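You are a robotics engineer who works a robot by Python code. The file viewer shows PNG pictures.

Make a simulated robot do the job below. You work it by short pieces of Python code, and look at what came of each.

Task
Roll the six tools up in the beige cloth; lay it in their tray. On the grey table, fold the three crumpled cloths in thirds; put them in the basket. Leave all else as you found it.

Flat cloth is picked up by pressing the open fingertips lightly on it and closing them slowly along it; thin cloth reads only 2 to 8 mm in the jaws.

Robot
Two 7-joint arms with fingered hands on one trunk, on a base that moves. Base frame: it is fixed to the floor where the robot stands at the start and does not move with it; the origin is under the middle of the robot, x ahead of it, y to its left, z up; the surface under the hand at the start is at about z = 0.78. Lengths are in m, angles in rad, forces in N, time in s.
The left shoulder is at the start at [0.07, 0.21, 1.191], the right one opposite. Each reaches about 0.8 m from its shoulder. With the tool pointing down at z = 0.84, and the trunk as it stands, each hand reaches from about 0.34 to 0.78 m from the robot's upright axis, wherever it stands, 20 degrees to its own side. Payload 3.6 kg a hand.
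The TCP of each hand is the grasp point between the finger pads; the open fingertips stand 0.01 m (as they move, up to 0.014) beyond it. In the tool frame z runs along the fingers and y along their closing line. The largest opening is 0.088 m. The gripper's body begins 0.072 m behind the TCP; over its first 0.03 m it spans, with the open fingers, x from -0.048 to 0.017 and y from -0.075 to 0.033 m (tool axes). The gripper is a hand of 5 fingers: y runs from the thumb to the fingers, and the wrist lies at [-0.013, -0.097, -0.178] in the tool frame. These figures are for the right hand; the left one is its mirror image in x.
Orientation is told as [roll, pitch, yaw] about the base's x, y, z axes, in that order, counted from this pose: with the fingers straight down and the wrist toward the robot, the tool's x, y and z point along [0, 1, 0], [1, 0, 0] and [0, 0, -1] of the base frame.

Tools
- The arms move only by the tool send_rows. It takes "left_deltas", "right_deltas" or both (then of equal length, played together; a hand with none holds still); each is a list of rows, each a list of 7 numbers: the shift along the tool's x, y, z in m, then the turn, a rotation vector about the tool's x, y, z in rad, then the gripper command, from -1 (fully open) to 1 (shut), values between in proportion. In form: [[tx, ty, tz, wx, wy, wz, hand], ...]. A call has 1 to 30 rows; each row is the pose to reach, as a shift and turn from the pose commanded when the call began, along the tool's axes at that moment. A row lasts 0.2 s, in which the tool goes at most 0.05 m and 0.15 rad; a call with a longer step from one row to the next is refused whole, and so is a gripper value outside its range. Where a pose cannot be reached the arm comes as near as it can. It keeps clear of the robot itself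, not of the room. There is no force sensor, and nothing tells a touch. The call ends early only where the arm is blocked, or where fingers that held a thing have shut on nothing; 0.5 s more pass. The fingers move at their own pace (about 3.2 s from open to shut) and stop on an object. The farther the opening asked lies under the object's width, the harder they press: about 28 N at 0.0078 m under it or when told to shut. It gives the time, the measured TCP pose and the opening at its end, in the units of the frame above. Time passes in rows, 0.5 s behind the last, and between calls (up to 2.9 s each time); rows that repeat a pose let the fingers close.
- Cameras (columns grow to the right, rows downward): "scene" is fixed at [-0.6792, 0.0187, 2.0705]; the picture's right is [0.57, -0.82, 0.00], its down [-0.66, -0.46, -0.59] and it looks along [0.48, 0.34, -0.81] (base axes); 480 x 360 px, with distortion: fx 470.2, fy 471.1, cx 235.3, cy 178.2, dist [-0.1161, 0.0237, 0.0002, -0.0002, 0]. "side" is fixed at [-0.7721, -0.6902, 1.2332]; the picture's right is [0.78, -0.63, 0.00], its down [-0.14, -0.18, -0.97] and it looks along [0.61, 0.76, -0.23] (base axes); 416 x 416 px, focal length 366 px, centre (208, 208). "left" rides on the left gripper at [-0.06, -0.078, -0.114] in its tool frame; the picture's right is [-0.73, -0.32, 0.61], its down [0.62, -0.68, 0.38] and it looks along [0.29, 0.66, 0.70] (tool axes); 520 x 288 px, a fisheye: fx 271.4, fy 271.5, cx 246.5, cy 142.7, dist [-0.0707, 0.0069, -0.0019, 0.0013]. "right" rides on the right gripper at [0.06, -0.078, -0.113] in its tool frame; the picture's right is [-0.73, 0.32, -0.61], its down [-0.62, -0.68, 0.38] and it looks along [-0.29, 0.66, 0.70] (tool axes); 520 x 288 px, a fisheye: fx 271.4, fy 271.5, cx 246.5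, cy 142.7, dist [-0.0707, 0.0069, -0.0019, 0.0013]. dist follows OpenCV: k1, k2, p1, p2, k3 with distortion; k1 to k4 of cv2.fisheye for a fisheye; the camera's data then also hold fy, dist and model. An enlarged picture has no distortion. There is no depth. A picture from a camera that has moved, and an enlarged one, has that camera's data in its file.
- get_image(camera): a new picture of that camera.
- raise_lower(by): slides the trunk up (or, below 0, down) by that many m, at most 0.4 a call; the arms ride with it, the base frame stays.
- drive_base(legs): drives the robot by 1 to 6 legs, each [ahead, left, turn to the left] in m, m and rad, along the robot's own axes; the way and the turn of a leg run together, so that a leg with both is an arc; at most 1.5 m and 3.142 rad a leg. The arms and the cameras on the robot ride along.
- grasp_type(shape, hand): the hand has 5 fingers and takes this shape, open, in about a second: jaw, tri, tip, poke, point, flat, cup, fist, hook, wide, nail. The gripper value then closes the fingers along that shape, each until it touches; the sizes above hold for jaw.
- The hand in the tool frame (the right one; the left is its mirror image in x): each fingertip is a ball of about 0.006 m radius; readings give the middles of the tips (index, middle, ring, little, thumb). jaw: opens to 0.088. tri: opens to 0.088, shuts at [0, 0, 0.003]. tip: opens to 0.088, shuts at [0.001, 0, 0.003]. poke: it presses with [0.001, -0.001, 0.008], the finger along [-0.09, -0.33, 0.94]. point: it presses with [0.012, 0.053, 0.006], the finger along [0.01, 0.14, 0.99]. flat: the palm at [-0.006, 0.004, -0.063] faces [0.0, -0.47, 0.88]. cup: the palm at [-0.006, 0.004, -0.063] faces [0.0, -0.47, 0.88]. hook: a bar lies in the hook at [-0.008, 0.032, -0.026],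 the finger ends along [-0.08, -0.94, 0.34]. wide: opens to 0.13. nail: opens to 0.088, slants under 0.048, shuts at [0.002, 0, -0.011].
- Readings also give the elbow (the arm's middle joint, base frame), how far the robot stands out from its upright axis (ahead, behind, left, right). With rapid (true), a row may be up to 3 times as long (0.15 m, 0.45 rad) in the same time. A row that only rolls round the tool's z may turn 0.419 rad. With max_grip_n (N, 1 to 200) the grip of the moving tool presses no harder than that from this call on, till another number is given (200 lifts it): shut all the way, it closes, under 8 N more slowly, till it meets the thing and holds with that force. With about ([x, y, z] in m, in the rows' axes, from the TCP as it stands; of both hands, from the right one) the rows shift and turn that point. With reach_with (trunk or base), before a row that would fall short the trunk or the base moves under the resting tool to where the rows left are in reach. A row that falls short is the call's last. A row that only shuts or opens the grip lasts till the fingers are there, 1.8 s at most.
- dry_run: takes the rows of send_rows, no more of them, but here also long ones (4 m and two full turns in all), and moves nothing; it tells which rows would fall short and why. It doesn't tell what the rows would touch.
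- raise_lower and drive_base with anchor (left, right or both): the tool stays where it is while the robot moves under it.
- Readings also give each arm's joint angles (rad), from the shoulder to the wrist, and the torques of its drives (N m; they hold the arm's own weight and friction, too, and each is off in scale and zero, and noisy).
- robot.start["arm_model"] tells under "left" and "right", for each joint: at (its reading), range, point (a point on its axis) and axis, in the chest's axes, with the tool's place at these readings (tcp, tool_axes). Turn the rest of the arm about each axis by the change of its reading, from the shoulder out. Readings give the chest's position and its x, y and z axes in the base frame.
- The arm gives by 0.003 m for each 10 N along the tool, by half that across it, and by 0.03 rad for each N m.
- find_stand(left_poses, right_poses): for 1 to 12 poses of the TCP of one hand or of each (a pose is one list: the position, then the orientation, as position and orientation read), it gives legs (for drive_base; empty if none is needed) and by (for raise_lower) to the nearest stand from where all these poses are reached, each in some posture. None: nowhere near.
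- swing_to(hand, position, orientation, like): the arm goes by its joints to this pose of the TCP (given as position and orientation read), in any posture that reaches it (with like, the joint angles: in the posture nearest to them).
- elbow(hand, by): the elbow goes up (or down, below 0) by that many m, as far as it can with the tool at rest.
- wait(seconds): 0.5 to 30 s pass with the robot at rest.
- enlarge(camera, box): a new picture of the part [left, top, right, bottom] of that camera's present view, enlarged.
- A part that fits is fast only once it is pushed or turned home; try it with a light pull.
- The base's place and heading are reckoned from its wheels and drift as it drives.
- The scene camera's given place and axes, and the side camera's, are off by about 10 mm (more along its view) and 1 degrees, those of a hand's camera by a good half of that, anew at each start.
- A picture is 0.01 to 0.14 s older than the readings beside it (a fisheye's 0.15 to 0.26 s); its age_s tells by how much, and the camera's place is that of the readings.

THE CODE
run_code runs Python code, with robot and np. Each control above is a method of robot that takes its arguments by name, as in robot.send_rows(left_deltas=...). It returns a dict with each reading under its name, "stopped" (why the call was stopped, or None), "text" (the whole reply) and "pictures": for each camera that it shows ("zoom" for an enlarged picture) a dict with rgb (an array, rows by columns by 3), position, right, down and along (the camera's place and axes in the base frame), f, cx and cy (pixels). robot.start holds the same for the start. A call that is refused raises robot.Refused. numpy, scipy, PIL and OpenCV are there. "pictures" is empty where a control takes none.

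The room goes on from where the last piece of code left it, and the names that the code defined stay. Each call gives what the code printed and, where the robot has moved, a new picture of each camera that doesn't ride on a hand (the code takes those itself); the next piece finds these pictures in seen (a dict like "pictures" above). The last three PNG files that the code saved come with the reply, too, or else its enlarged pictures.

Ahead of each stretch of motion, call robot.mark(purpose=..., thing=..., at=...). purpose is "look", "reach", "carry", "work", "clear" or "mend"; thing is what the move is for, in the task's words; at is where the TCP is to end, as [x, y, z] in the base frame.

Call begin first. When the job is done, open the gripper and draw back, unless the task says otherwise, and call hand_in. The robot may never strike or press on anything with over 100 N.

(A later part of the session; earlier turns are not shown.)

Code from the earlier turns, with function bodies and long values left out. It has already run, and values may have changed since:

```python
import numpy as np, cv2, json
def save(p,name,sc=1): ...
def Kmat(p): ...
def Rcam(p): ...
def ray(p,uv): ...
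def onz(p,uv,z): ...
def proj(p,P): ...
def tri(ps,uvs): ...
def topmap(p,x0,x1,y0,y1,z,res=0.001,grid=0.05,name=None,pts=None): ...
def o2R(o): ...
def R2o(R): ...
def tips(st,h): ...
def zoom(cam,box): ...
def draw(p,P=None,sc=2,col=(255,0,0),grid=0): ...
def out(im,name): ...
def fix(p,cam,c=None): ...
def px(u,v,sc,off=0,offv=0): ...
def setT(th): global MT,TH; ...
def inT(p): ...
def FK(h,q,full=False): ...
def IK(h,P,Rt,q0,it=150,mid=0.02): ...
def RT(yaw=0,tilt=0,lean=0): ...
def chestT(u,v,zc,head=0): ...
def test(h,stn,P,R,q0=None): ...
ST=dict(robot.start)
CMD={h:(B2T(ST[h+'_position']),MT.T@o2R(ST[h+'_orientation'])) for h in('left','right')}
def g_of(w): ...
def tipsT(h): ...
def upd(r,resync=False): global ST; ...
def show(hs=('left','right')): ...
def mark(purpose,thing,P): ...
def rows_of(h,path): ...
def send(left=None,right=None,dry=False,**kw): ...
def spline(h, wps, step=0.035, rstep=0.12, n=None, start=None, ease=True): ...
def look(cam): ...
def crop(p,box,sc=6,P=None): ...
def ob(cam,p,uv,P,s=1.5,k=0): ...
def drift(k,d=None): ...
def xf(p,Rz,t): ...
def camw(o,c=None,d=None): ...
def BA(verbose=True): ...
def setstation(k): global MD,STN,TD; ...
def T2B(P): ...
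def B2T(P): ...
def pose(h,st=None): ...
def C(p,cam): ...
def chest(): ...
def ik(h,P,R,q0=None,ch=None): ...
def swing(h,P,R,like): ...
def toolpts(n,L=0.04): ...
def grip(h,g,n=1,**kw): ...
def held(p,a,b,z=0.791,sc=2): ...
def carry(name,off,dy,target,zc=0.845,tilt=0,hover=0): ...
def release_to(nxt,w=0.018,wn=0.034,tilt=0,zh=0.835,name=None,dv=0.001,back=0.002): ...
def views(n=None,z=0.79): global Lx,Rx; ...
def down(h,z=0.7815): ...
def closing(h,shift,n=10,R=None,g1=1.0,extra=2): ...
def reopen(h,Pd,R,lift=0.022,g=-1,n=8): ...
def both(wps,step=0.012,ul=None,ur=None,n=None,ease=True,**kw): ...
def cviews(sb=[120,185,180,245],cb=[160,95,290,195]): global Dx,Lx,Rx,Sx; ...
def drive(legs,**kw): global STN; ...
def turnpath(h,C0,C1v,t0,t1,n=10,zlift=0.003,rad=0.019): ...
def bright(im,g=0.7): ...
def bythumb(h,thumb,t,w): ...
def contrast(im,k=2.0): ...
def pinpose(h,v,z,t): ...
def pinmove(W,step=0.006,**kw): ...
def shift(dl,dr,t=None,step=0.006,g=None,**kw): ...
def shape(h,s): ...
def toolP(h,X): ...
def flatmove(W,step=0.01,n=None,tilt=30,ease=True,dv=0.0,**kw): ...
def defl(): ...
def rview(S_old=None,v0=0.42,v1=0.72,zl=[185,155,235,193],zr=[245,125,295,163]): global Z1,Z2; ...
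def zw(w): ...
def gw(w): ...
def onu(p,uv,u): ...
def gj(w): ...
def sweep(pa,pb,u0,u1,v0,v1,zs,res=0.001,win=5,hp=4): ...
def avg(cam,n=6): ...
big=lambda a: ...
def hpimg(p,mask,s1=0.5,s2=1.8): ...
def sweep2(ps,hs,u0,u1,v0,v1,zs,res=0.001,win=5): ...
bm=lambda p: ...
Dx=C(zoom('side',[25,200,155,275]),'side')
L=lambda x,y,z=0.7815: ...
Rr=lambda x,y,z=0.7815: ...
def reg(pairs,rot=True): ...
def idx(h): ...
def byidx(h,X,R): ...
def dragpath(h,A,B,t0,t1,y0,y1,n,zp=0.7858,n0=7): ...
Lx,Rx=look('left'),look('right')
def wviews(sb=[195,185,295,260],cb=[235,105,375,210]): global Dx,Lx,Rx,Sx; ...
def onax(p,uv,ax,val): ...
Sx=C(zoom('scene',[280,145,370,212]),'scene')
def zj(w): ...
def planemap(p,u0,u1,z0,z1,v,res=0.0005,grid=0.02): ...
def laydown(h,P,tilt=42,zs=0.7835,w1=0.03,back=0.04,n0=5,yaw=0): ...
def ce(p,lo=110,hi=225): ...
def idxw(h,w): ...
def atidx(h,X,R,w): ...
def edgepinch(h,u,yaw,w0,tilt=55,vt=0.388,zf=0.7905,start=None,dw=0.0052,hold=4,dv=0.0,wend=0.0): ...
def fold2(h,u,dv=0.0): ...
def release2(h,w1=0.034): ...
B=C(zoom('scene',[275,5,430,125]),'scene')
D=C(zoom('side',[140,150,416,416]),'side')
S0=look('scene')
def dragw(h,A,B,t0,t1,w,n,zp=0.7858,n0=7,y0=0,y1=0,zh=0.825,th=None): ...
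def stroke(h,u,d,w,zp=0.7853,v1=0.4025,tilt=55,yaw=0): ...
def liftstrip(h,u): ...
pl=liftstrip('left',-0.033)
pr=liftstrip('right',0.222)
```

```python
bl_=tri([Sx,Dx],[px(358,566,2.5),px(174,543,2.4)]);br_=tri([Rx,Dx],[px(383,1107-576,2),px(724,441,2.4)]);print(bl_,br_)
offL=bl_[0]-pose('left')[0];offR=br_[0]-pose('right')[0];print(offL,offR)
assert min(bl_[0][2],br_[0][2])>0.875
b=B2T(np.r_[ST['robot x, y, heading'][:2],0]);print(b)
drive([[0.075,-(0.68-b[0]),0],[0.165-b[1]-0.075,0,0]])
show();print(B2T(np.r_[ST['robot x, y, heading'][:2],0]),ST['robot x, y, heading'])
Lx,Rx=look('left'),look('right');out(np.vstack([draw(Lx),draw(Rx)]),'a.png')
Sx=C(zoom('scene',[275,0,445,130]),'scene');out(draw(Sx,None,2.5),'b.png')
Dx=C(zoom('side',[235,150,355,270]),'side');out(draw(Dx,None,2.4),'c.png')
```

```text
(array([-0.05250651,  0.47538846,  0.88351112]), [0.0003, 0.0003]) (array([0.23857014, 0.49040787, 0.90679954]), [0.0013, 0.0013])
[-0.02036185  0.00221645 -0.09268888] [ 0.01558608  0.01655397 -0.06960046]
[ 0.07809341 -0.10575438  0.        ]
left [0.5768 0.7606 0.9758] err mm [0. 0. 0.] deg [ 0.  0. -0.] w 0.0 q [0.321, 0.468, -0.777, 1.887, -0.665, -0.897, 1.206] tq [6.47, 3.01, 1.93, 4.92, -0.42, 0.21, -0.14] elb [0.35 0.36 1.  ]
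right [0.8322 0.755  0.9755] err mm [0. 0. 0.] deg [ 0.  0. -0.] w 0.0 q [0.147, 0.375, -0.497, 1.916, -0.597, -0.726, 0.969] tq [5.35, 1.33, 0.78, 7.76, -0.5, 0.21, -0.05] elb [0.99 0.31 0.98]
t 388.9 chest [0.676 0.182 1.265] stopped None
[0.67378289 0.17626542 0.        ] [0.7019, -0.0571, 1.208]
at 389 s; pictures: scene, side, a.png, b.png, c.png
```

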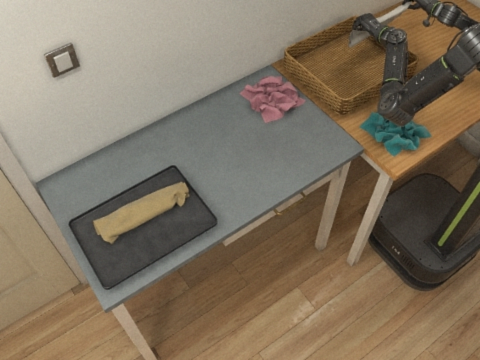

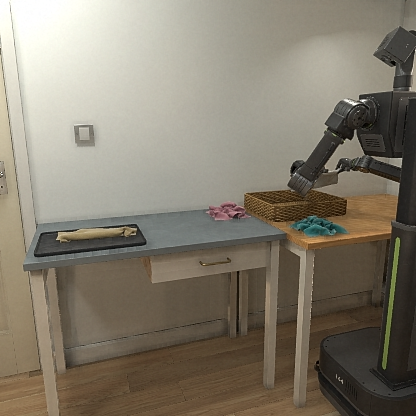

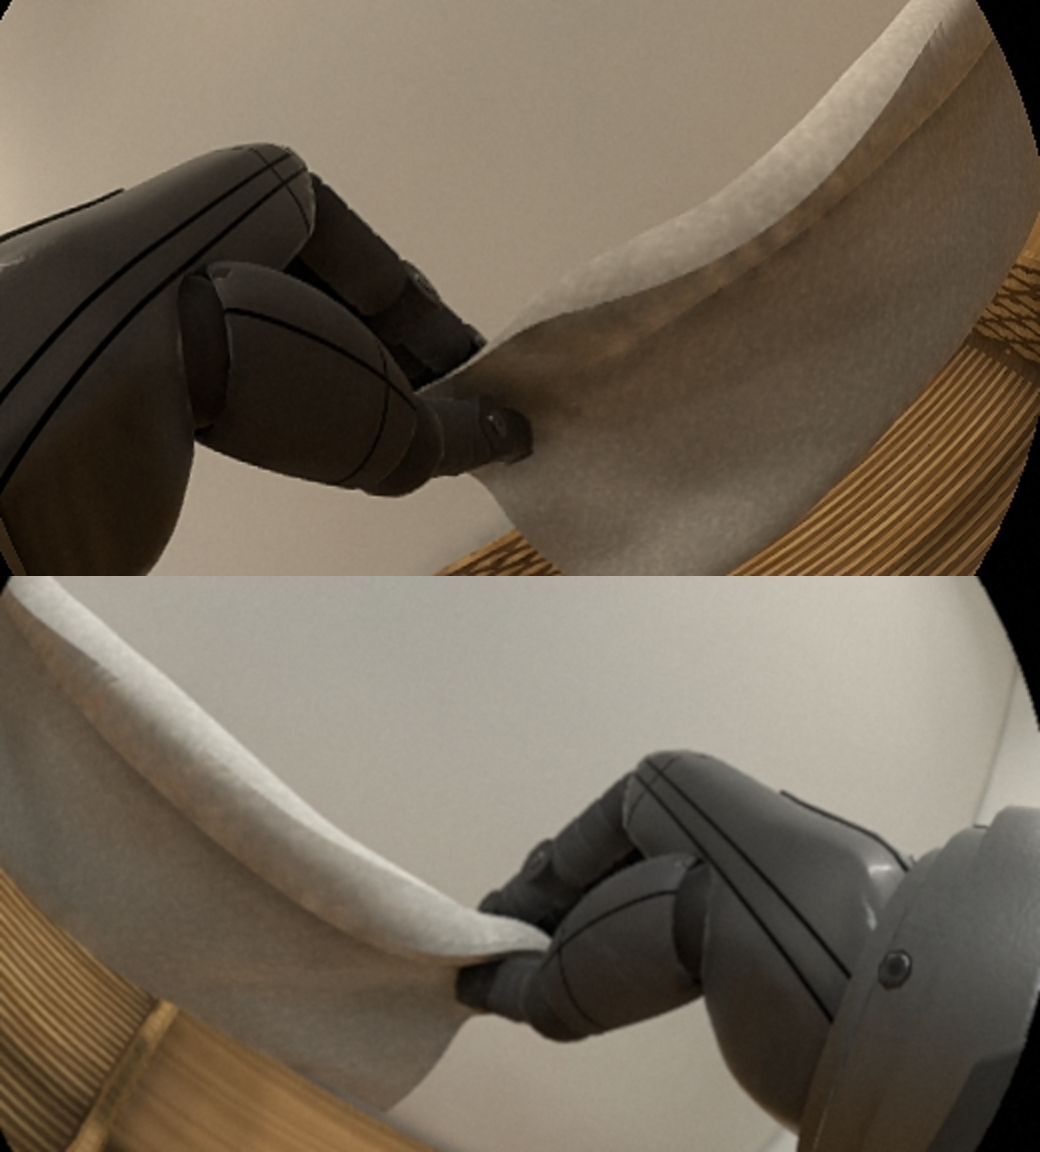

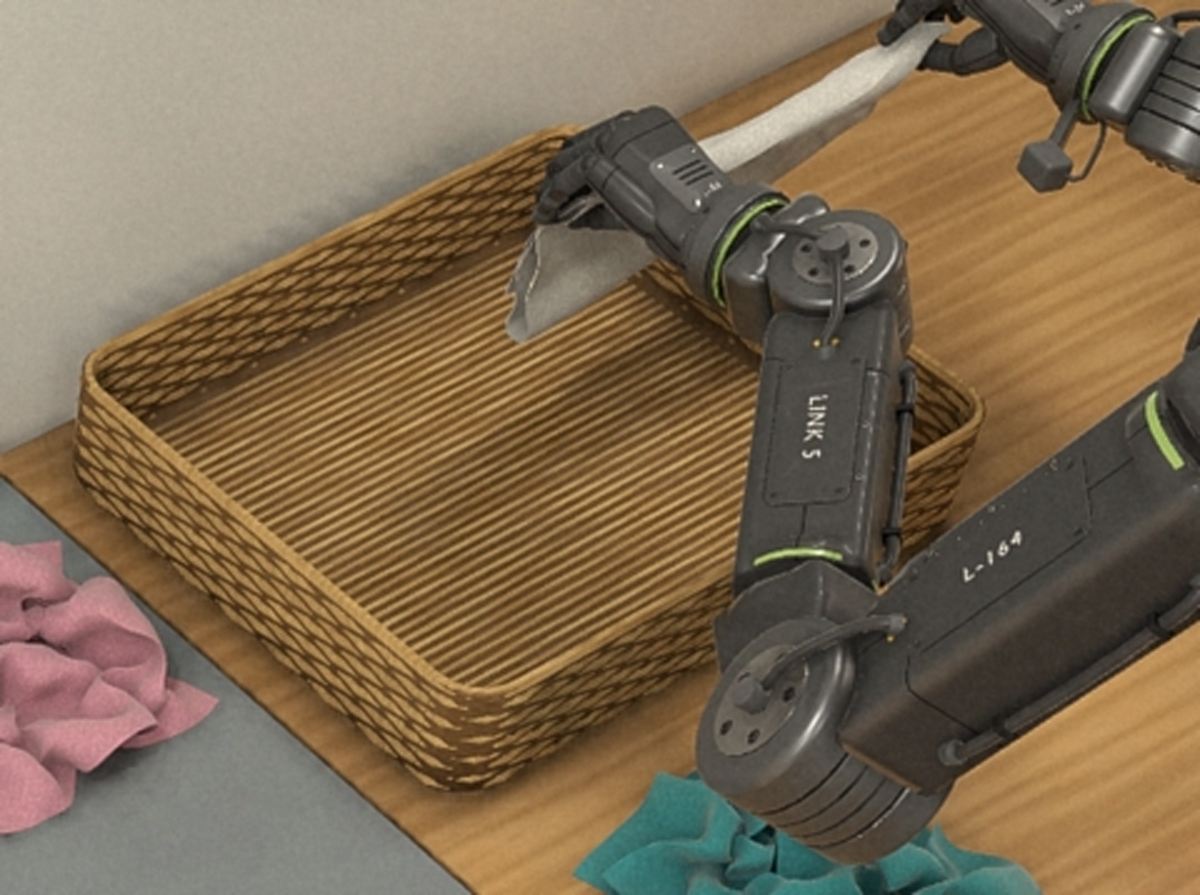

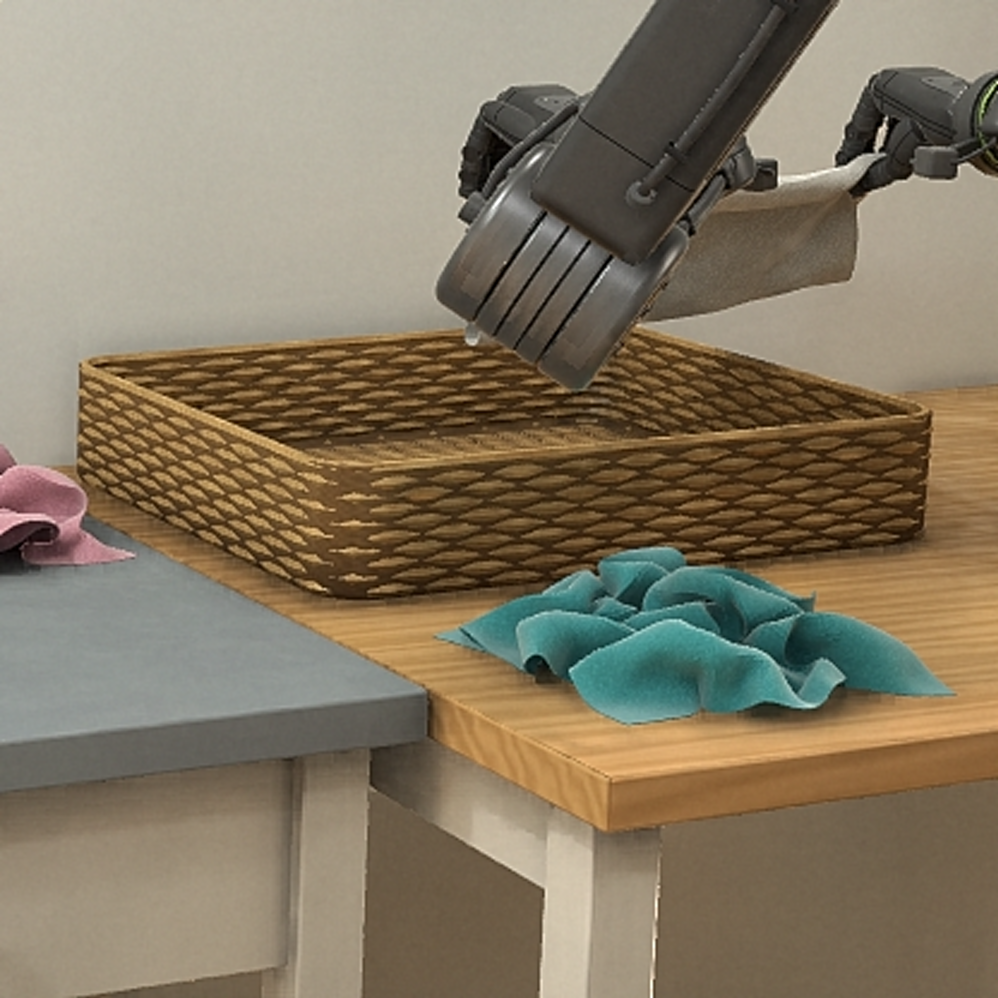

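```python
T={h:tipsT(h) for h in('left','right')}
P=np.vstack([T['left'],T['right'],pose('left')[0]+offL,pose('right')[0]+offR])
s1=C(zoom('scene',[340,0,420,60]),'scene');d1=C(zoom('side',[285,155,345,215]),'side')
out(draw(s1,P,2.5),'a.png');out(draw(d1,P,2.4),'b.png')
d2=C(zoom('side',[265,185,325,215]),'side');out(draw(ce(d2,10,150) if False else d2,None,3),'c.png')
print(tri([Sx,Dx],[px(521,343,2.5),px(472,345,2.4)]),P[-2])
```

```text
(array([0.54119525, 0.74997391, 0.88289665]), [0.001, 0.001]) [0.55643406 0.76282938 0.88311112]
at 389 s; pictures: a.png, b.png, c.png
```

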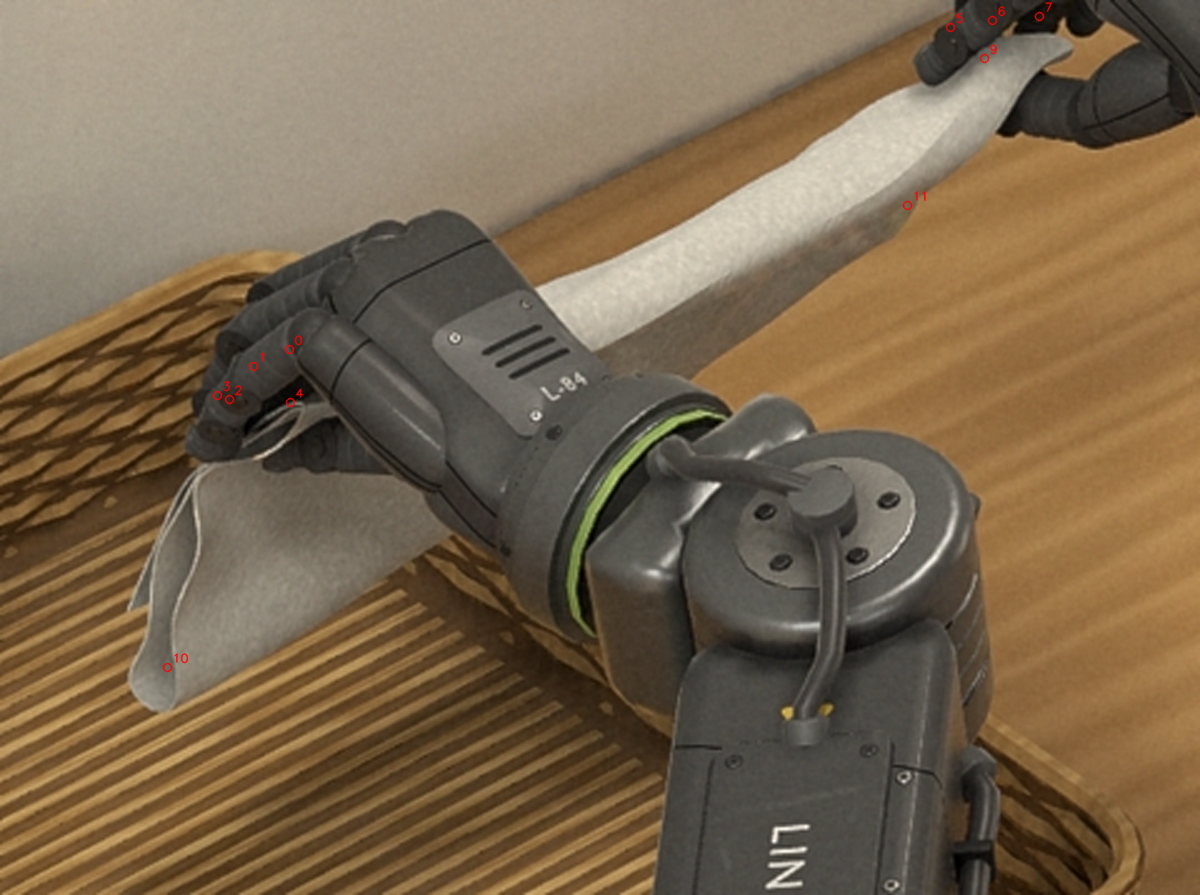

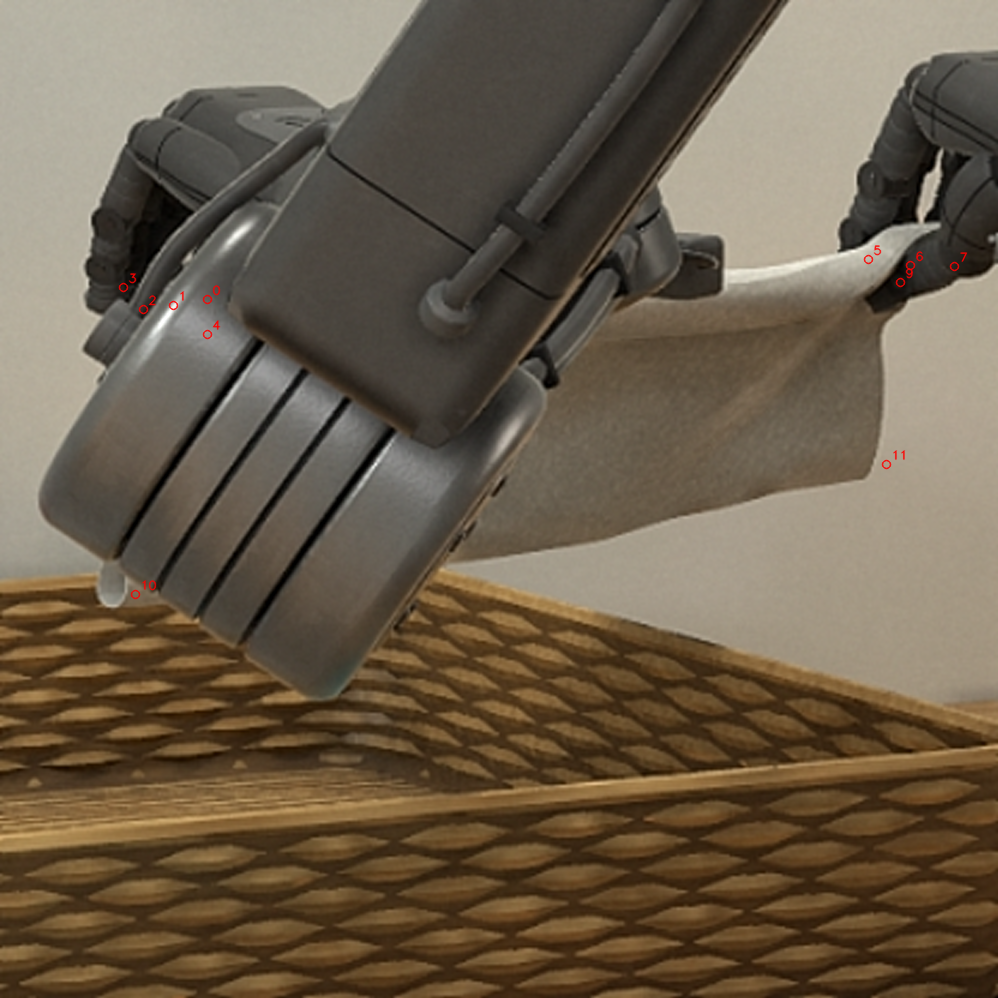

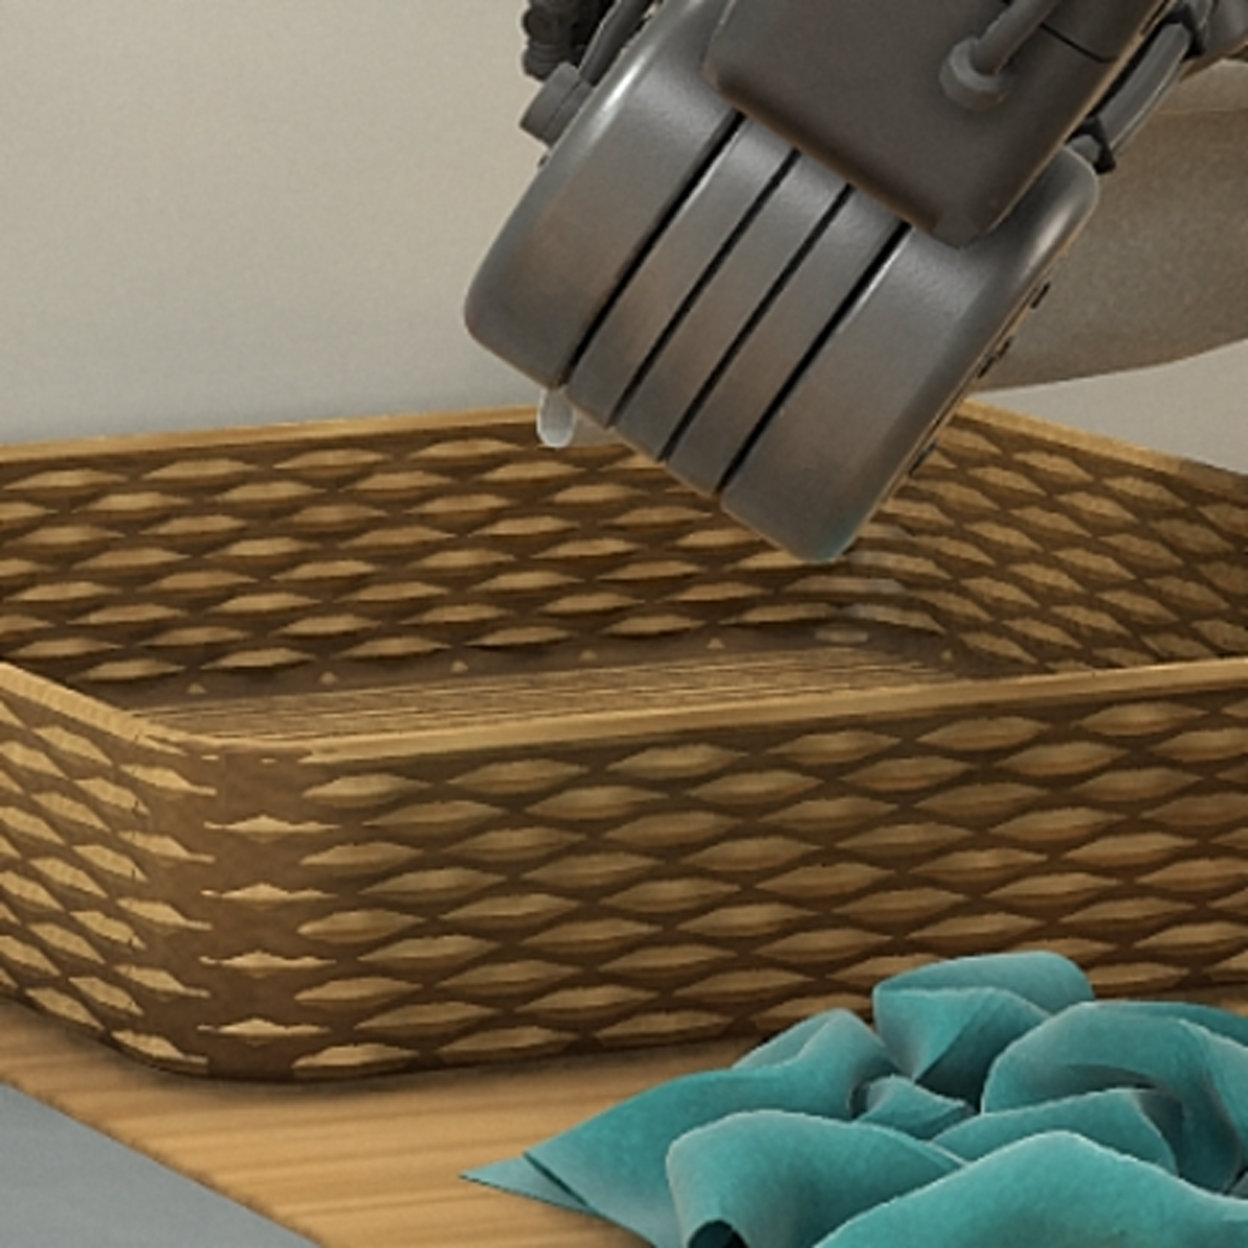

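```python
a1=tri([s1,d1],[px(203,445,2.5),px(101,298,2.4)]);a2=tri([s1,d1],[px(932,68,2.5),px(854,243,2.4)]);print(a1,T['left'][3],a2,T['right'][0])
for s_,d_ in [((655,266),(714,645)),((594,298),(587,657)),((531,329),(458,667)),((468,360),(328,678)),((783,266),(946,655))]:
    print(tri([B,d2],[px(*s_,3),px(*d_,3)]))
print(onax(d2,px(587,672,3),1,0.895),onz(B,px(606,310,3),0.787))
```

```text
(array([0.52690437, 0.74289821, 0.98148638]), [0.0004, 0.0004]) [0.54235164 0.75484317 0.9829444 ] (array([0.80491996, 0.74560917, 0.9832096 ]), [0.0034, 0.0034]) [0.82739162 0.76222423 0.97648713]
(array([0.69445012, 0.91166489, 0.78708532]), [0.0002, 0.0002])
(array([0.65304285, 0.91081072, 0.78704119]), [0.0002, 0.0002])
(array([0.61183059, 0.91083812, 0.78732989]), [0.0004, 0.0004])
(array([0.57113766, 0.91106596, 0.78738043]), [0.0003, 0.0003])
(array([0.74463365, 0.87347064, 0.78794538]), [0.0001, 0.0001])
[0.6435 0.895  0.7868] [0.65131386 0.90039119 0.787     ]
at 389 s; pictures: none, as the robot has not moved
```

```python
reg([(T['left'][3],T['left'][3]+[-0.0155,-0.012,0]),(T['right'][0],T['right'][0]+[-0.0155,-0.012,0])],rot=False)
def laystrip(h,u,vfar,L,zs=0.786,t1=22,zin=0.965,tin=42,vin=None):
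    R=RT(0,t1);s,c=np.sin(np.radians(t1)),np.cos(np.radians(t1));zp=zs+0.0095+0.0065*s+0.002*c
    wp=[] if vin is None else [((u+vin[0],vin[1],zin),RT(0,tin),1)]
    wp+=[((u,vfar-0.012,zs+L+0.012),RT(0,tin-4),1),((u,vfar-0.012-0.25*L,zs+0.80*L),RT(0,t1+9),1),((u,vfar-0.70*L,zs+0.42*L),RT(0,t1+3),1),((u,vfar-L+0.002,zp),R,1)]
    return wp
wl=laystrip('left',0.4145,0.893,0.090,vin=(0.03,0.845));wr=laystrip('right',0.6695,0.893,0.077,vin=(0.03,0.845))
wr[1]=((0.6695,0.876,0.880),)+wr[1][1:]
def seg(h,w):
    a=spline(h,w[:2],n=11);return a+spline(h,w[2:],n=10,start=a[-1])
pl,pr=seg('left',wl),seg('right',wr)
print(np.round([np.r_[a[0],b[0],np.linalg.norm(a[0]-b[0])] for a,b in zip(pl,pr)],3))
print(send(pl,pr,dry=True)[:300])
```

```text
shift [-0.0155 -0.012 ] rot deg 0.0 res mm [[0.0, 0.0], [0.0, 0.0]]
[[0.552 0.756 0.976 0.807 0.751 0.975 0.255]
 [0.532 0.77  0.975 0.787 0.768 0.975 0.255]
 [0.509 0.789 0.974 0.763 0.788 0.974 0.254]
 [0.487 0.806 0.973 0.741 0.807 0.972 0.254]
 [0.469 0.822 0.97  0.723 0.823 0.97  0.254]
 [0.453 0.836 0.967 0.707 0.838 0.967 0.254]
 [0.441 0.849 0.963 0.695 0.849 0.962 0.254]
 [0.43  0.861 0.947 0.684 0.86  0.944 0.254]
 [0.421 0.871 0.921 0.676 0.869 0.916 0.255]
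 [0.416 0.878 0.899 0.671 0.874 0.892 0.255]
 [0.414 0.881 0.888 0.67  0.876 0.88  0.255]
 [0.414 0.878 0.884 0.67  0.875 0.876 0.255]
 [0.414 0.872 0.875 0.67  0.871 0.867 0.255]
 [0.414 0.863 0.864 0.67  0.866 0.856 0.255]
 [0.414 0.854 0.853 0.67  0.861 0.846 0.255]
 [0.414 0.845 0.842 0.67  0.854 0.835 0.255]
 [0.414 0.836 0.831 0.67  0.846 0.826 0.255]
 [0.414 0.827 0.82  0.67  0.838 0.817 0.255]
 [0.414 0.817 0.81  0.67  0.829 0.808 0.255]
 [0.414 0.809 0.803 0.67  0.821 0.802 0.255]
 [0.414 0.805 0.8   0.67  0.818 0.8   0.255]]
every row is in reach
left fingertips at the last pose, as now bent (base frame): [[0.688, 0.631, 0.799], [0.678, 0.635, 0.797], [0.662, 0.634, 0.8], [0.651, 0.636, 0.81], [0.681, 0.621, 0.793]]
right fingertips at the last pose, as now bent (base frame): [[0.927, 0.562, 0.798], [0.94, 0.556, 0.798]
at 389 s; pictures: scene, side
```

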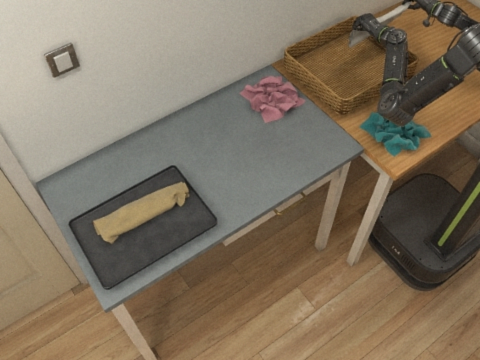

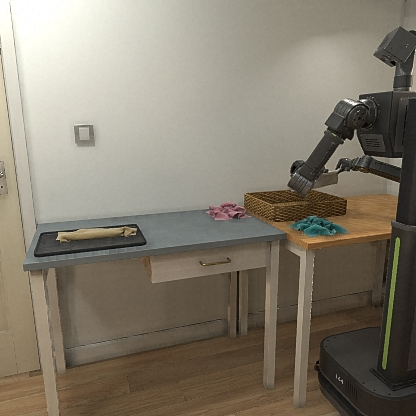

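```python
def bviews(cb=[280,5,420,110]):
    global Lx,Rx,Sx
    Lx,Rx=look('left'),look('right');out(np.vstack([draw(Lx),draw(Rx)]),'a.png')
    Sx=C(zoom('scene',cb),'scene');out(draw(Sx,None,2.5),'b.png')
mark('carry','white cloth',pr[-1][0])
send(pl,pr);show();bviews()
```

```text
left [0.414  0.8052 0.802 ] err mm [-0.5  0.2  2.2] deg [ 0.4 -0.2  0.2] w 0.0 q [0.511, 0.574, -0.857, 1.19, -0.188, -0.456, 1.171] tq [5.96, 4.5, 1.38, 2.91, 0.03, 0.06, -0.12] elb [0.31 0.39 1.04]
right [0.669  0.8174 0.8007] err mm [-0.5 -0.6  0.9] deg [ 0.2  0.1 -0.2] w 0.0 q [0.728, -0.003, -1.127, 0.792, -0.433, -0.696, 1.442] tq [9.25, -1.91, 0.54, 5.43, -0.31, 0.01, -0.07] elb [0.85 0.45 1.04]
t 394.0 chest [0.659 0.169 1.265] stopped None
at 394 s; pictures: scene, side, a.png, b.png
```

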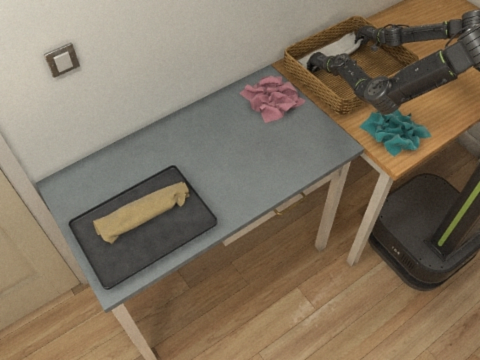

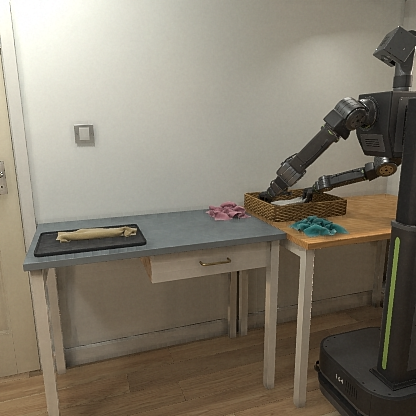

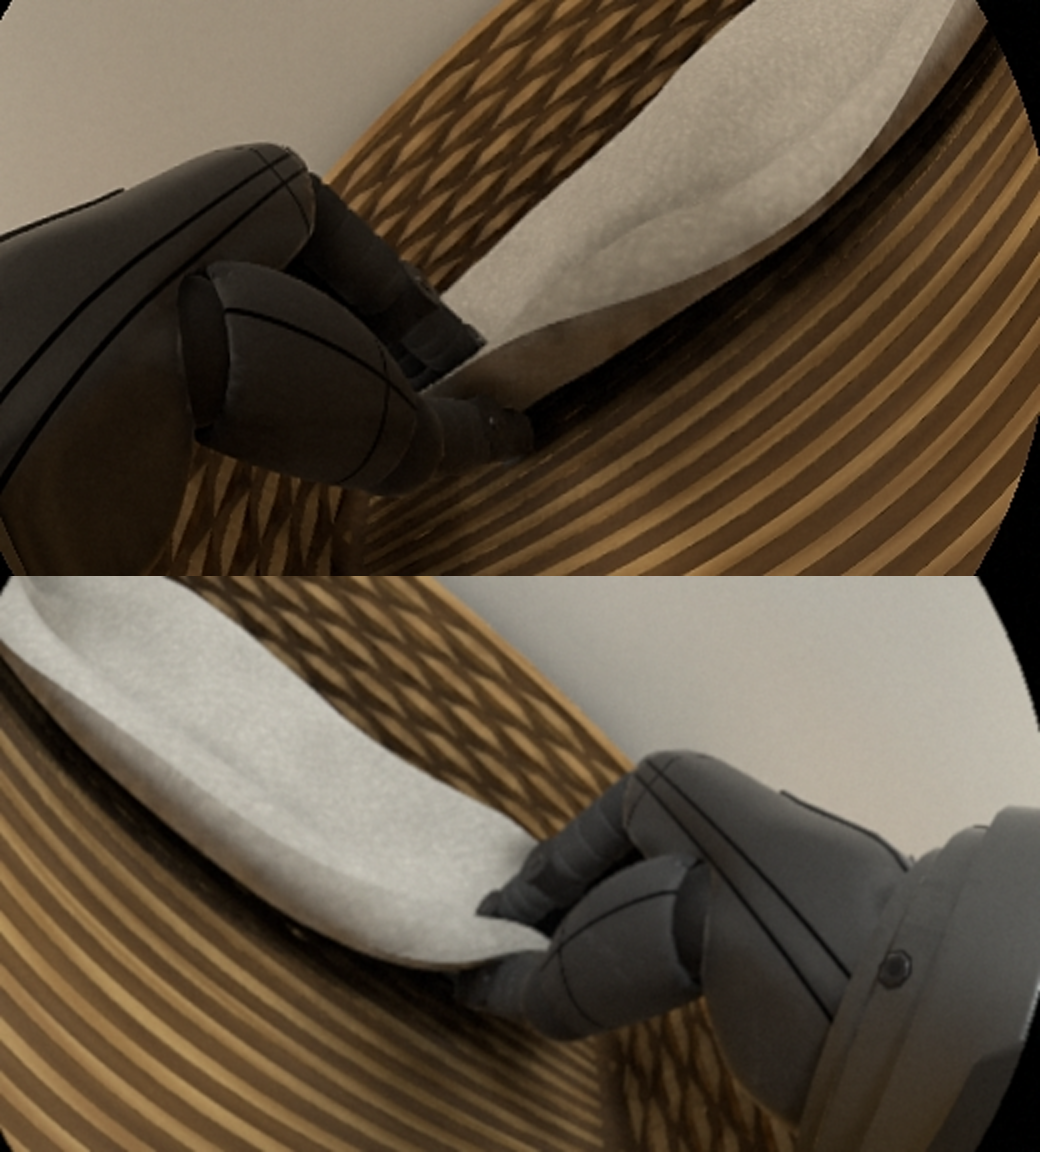

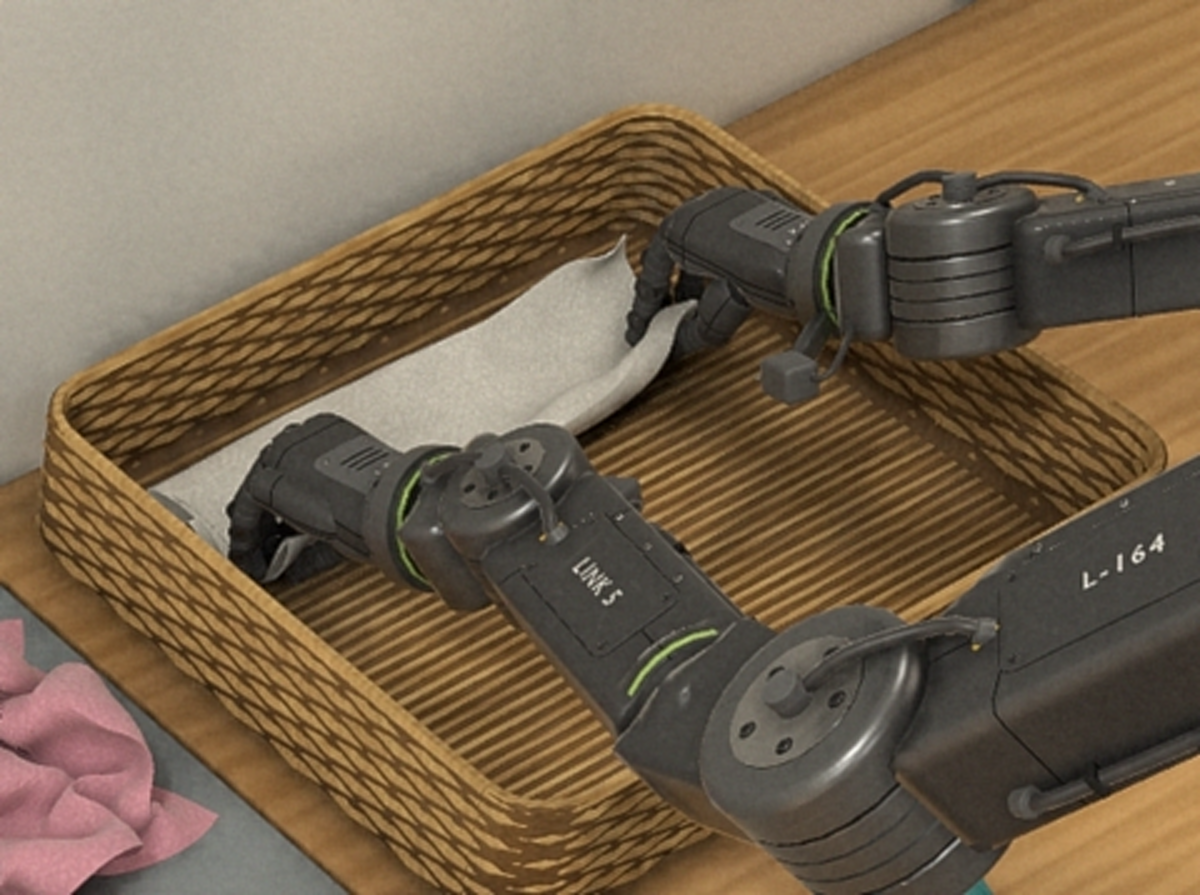

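```python
def release3(h,w1=0.048,dz=0.0):
    P,R=CMD[h];th0=P+R@np.array([0,-0.0065,0.002]);f0=P+R@np.array([0,0.0065,0.002]);p=[]
    for w in np.arange(0.006,w1+1e-6,0.006):
        wl=max(w-0.003,0);Q=f0-R@np.array([0,wl/2+0.0065,0.002]);Q[2]=th0[2]+dz*w/w1-(R@np.array([0,-wl/2-0.0065,0.002]))[2]
        p.append((Q,R,gj(w)))
    return p
pl,pr=[release3(h) for h in('left','right')]
print(pl[-1][0],pr[-1][0])
pl+=spline('left',[(pl[-1][0]+[0,-0.008,0.04],RT(0,20),gj(0.06)),((0.46,0.755,0.92),RT(0,17),gj(0.07)),((0.575,0.70,0.95),RT(0,14),gj(0.075))],start=pl[-1],n=11)
pr+=spline('right',[(pr[-1][0]+[0,-0.008,0.04],RT(0,20),gj(0.06)),((0.678,0.76,0.92),RT(0,17),gj(0.07)),((0.745,0.70,0.95),RT(0,14),gj(0.075))],start=pr[-1],n=11)
print(send(pl,pr,dry=True)[:60])
mark('clear','white cloth',pr[-1][0])
send(pl,pr);show();bviews()
out(topmap(Sx,0.32,0.78,0.70,0.95,0.792,0.0004,0.02),'c.png')
```

```text
[0.4145     0.78413836 0.80821796] [0.6695     0.79713836 0.80821796]
every row is in reach
left fingertips at the last pose, as n
left [0.5745 0.699  0.9505] err mm [-0.5 -1.   0.5] deg [0.2 0.1 0.2] w 0.0751 q [0.642, 0.571, -1.031, 1.986, 0.049, -1.386, 1.124] tq [8.2, 2.07, 2.76, 4.15, -0.31, 0.2, -0.05] elb [0.31 0.42 1.06]
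right [0.7448 0.6994 0.9512] err mm [-0.2 -0.6  1.2] deg [ 0.3  0.1 -0.1] w 0.0762 q [0.635, 0.51, -1.014, 1.955, 0.037, -1.375, 1.073] tq [7.93, 0.94, 2.68, 6.24, -0.49, 0.11, -0.06] elb [1.   0.41 1.05]
t 398.5 chest [0.66  0.169 1.265] stopped None
at 399 s; pictures: scene, side, a.png, b.png, c.png
```

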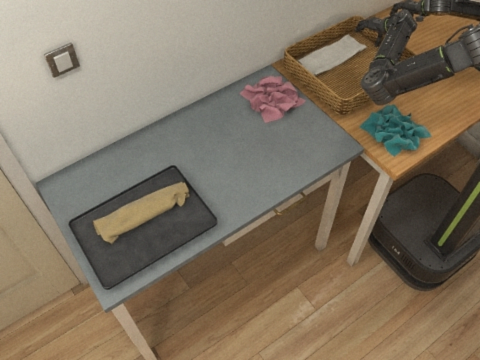

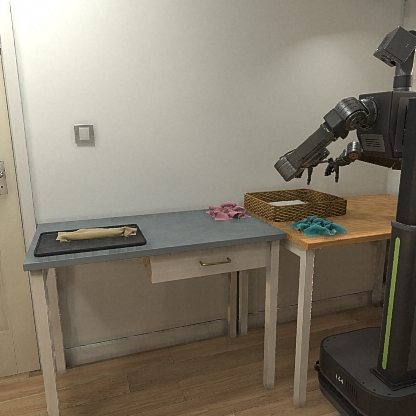

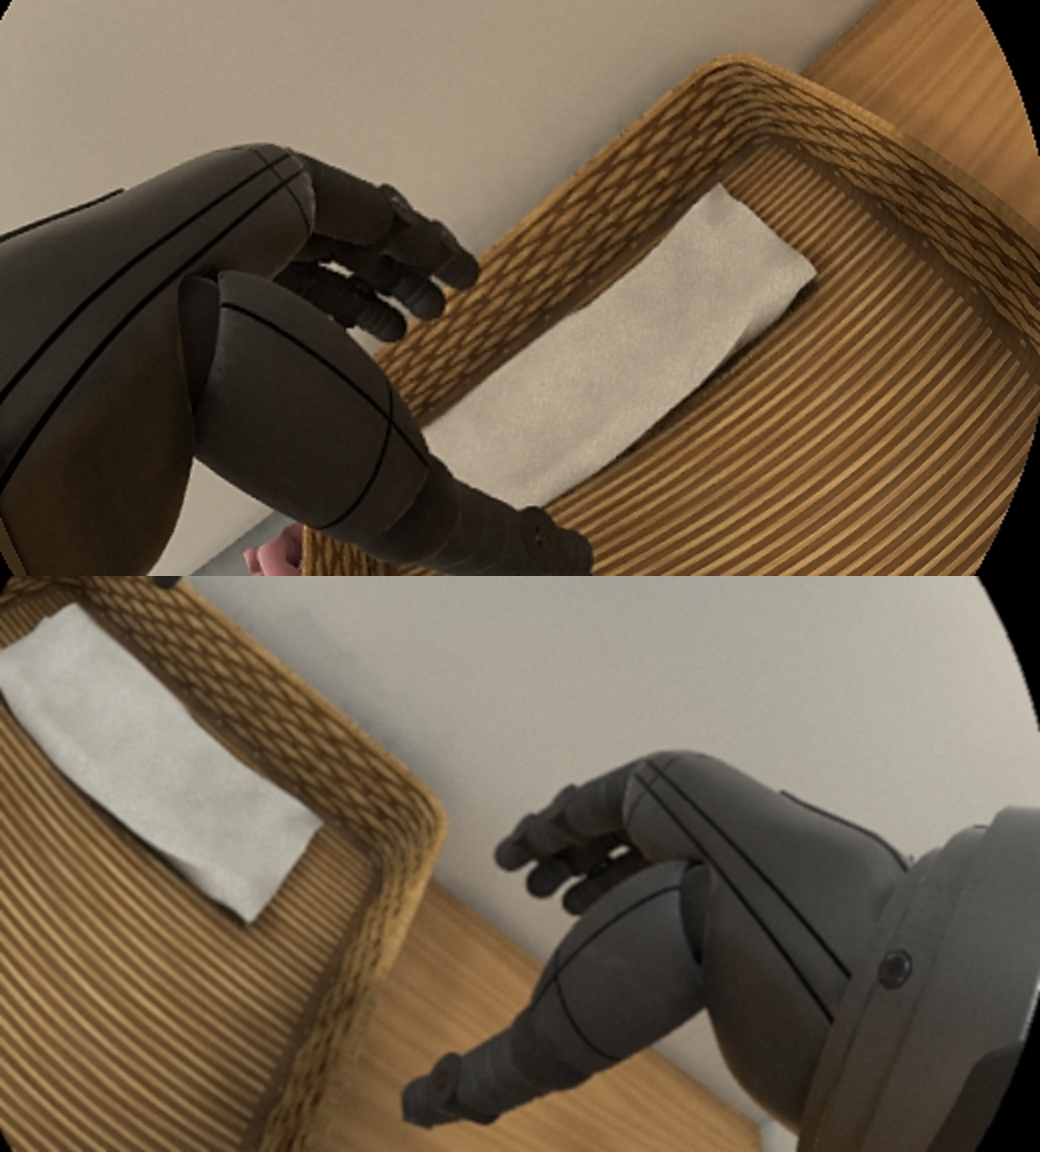

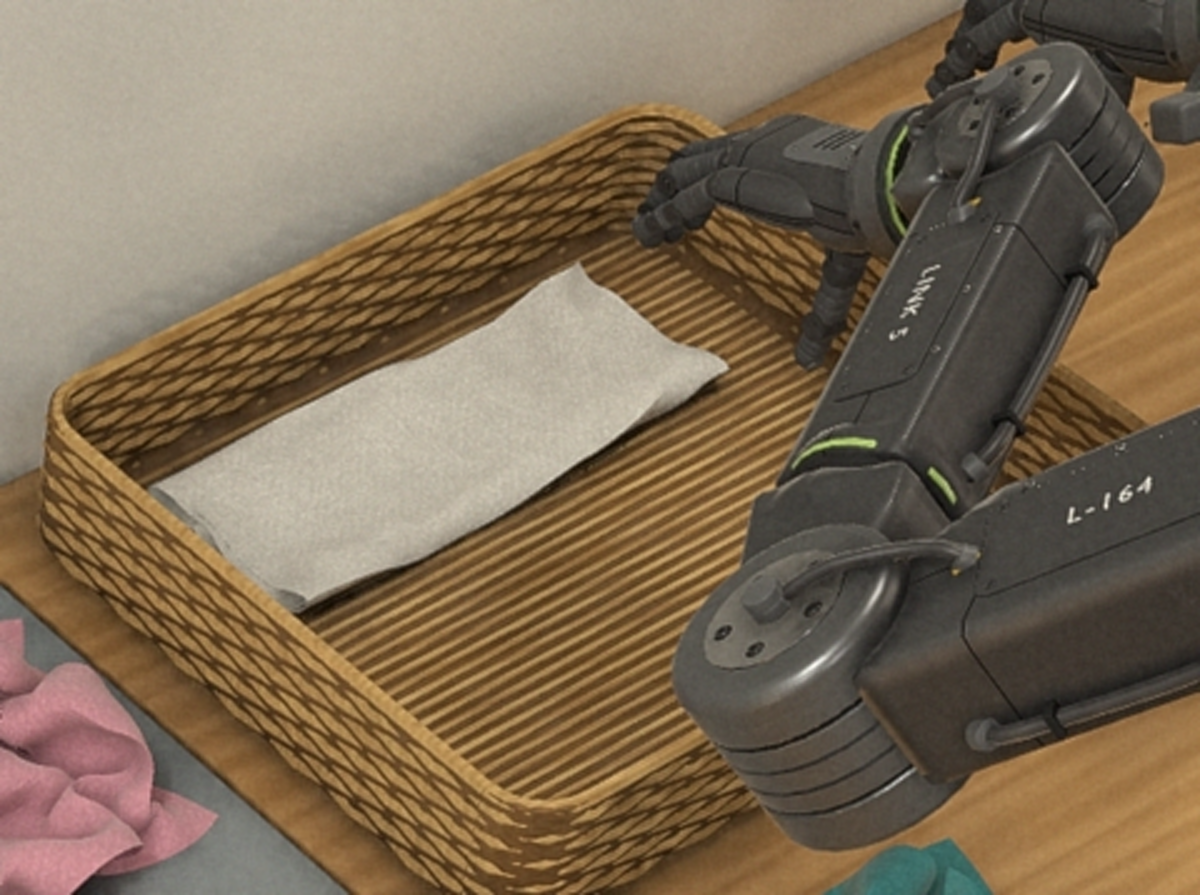

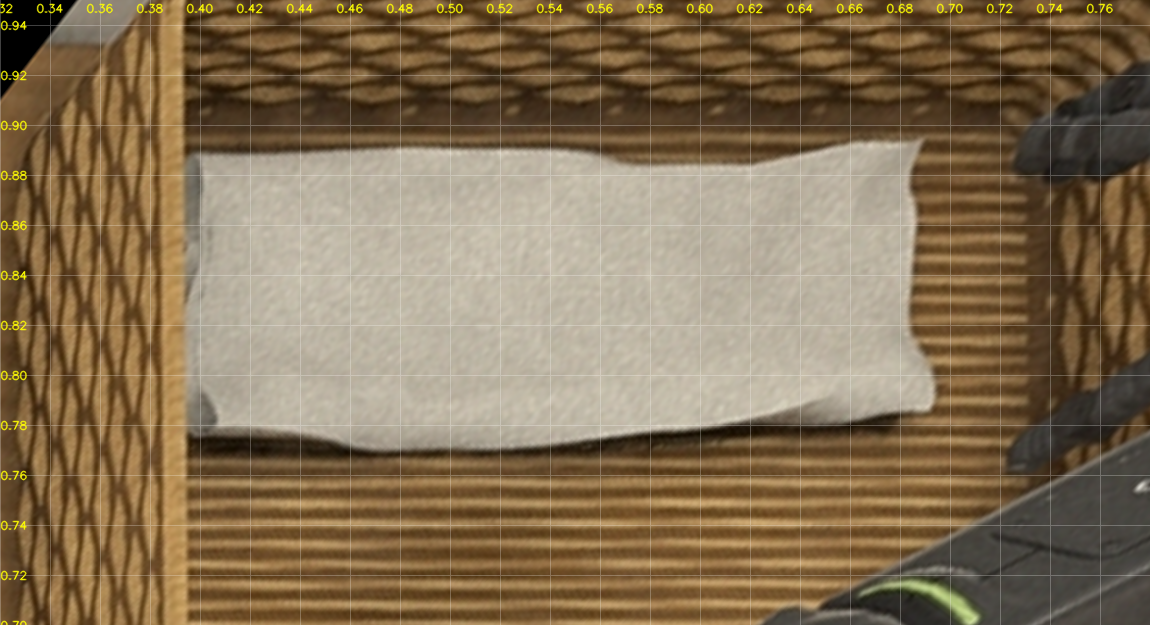

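```python
Sx=C(zoom('scene',[352,95,442,165]),'scene');out(draw(Sx,None,2.5),'a.png')
Dx=C(zoom('side',[283,205,353,250]),'side');out(draw(Dx,None,2.6),'b.png')
S1=C(zoom('scene',[330,120,480,330]),'scene');out(draw(S1,None,2.5),'c.png')
```

```text
at 399 s; pictures: a.png, b.png, c.png
```

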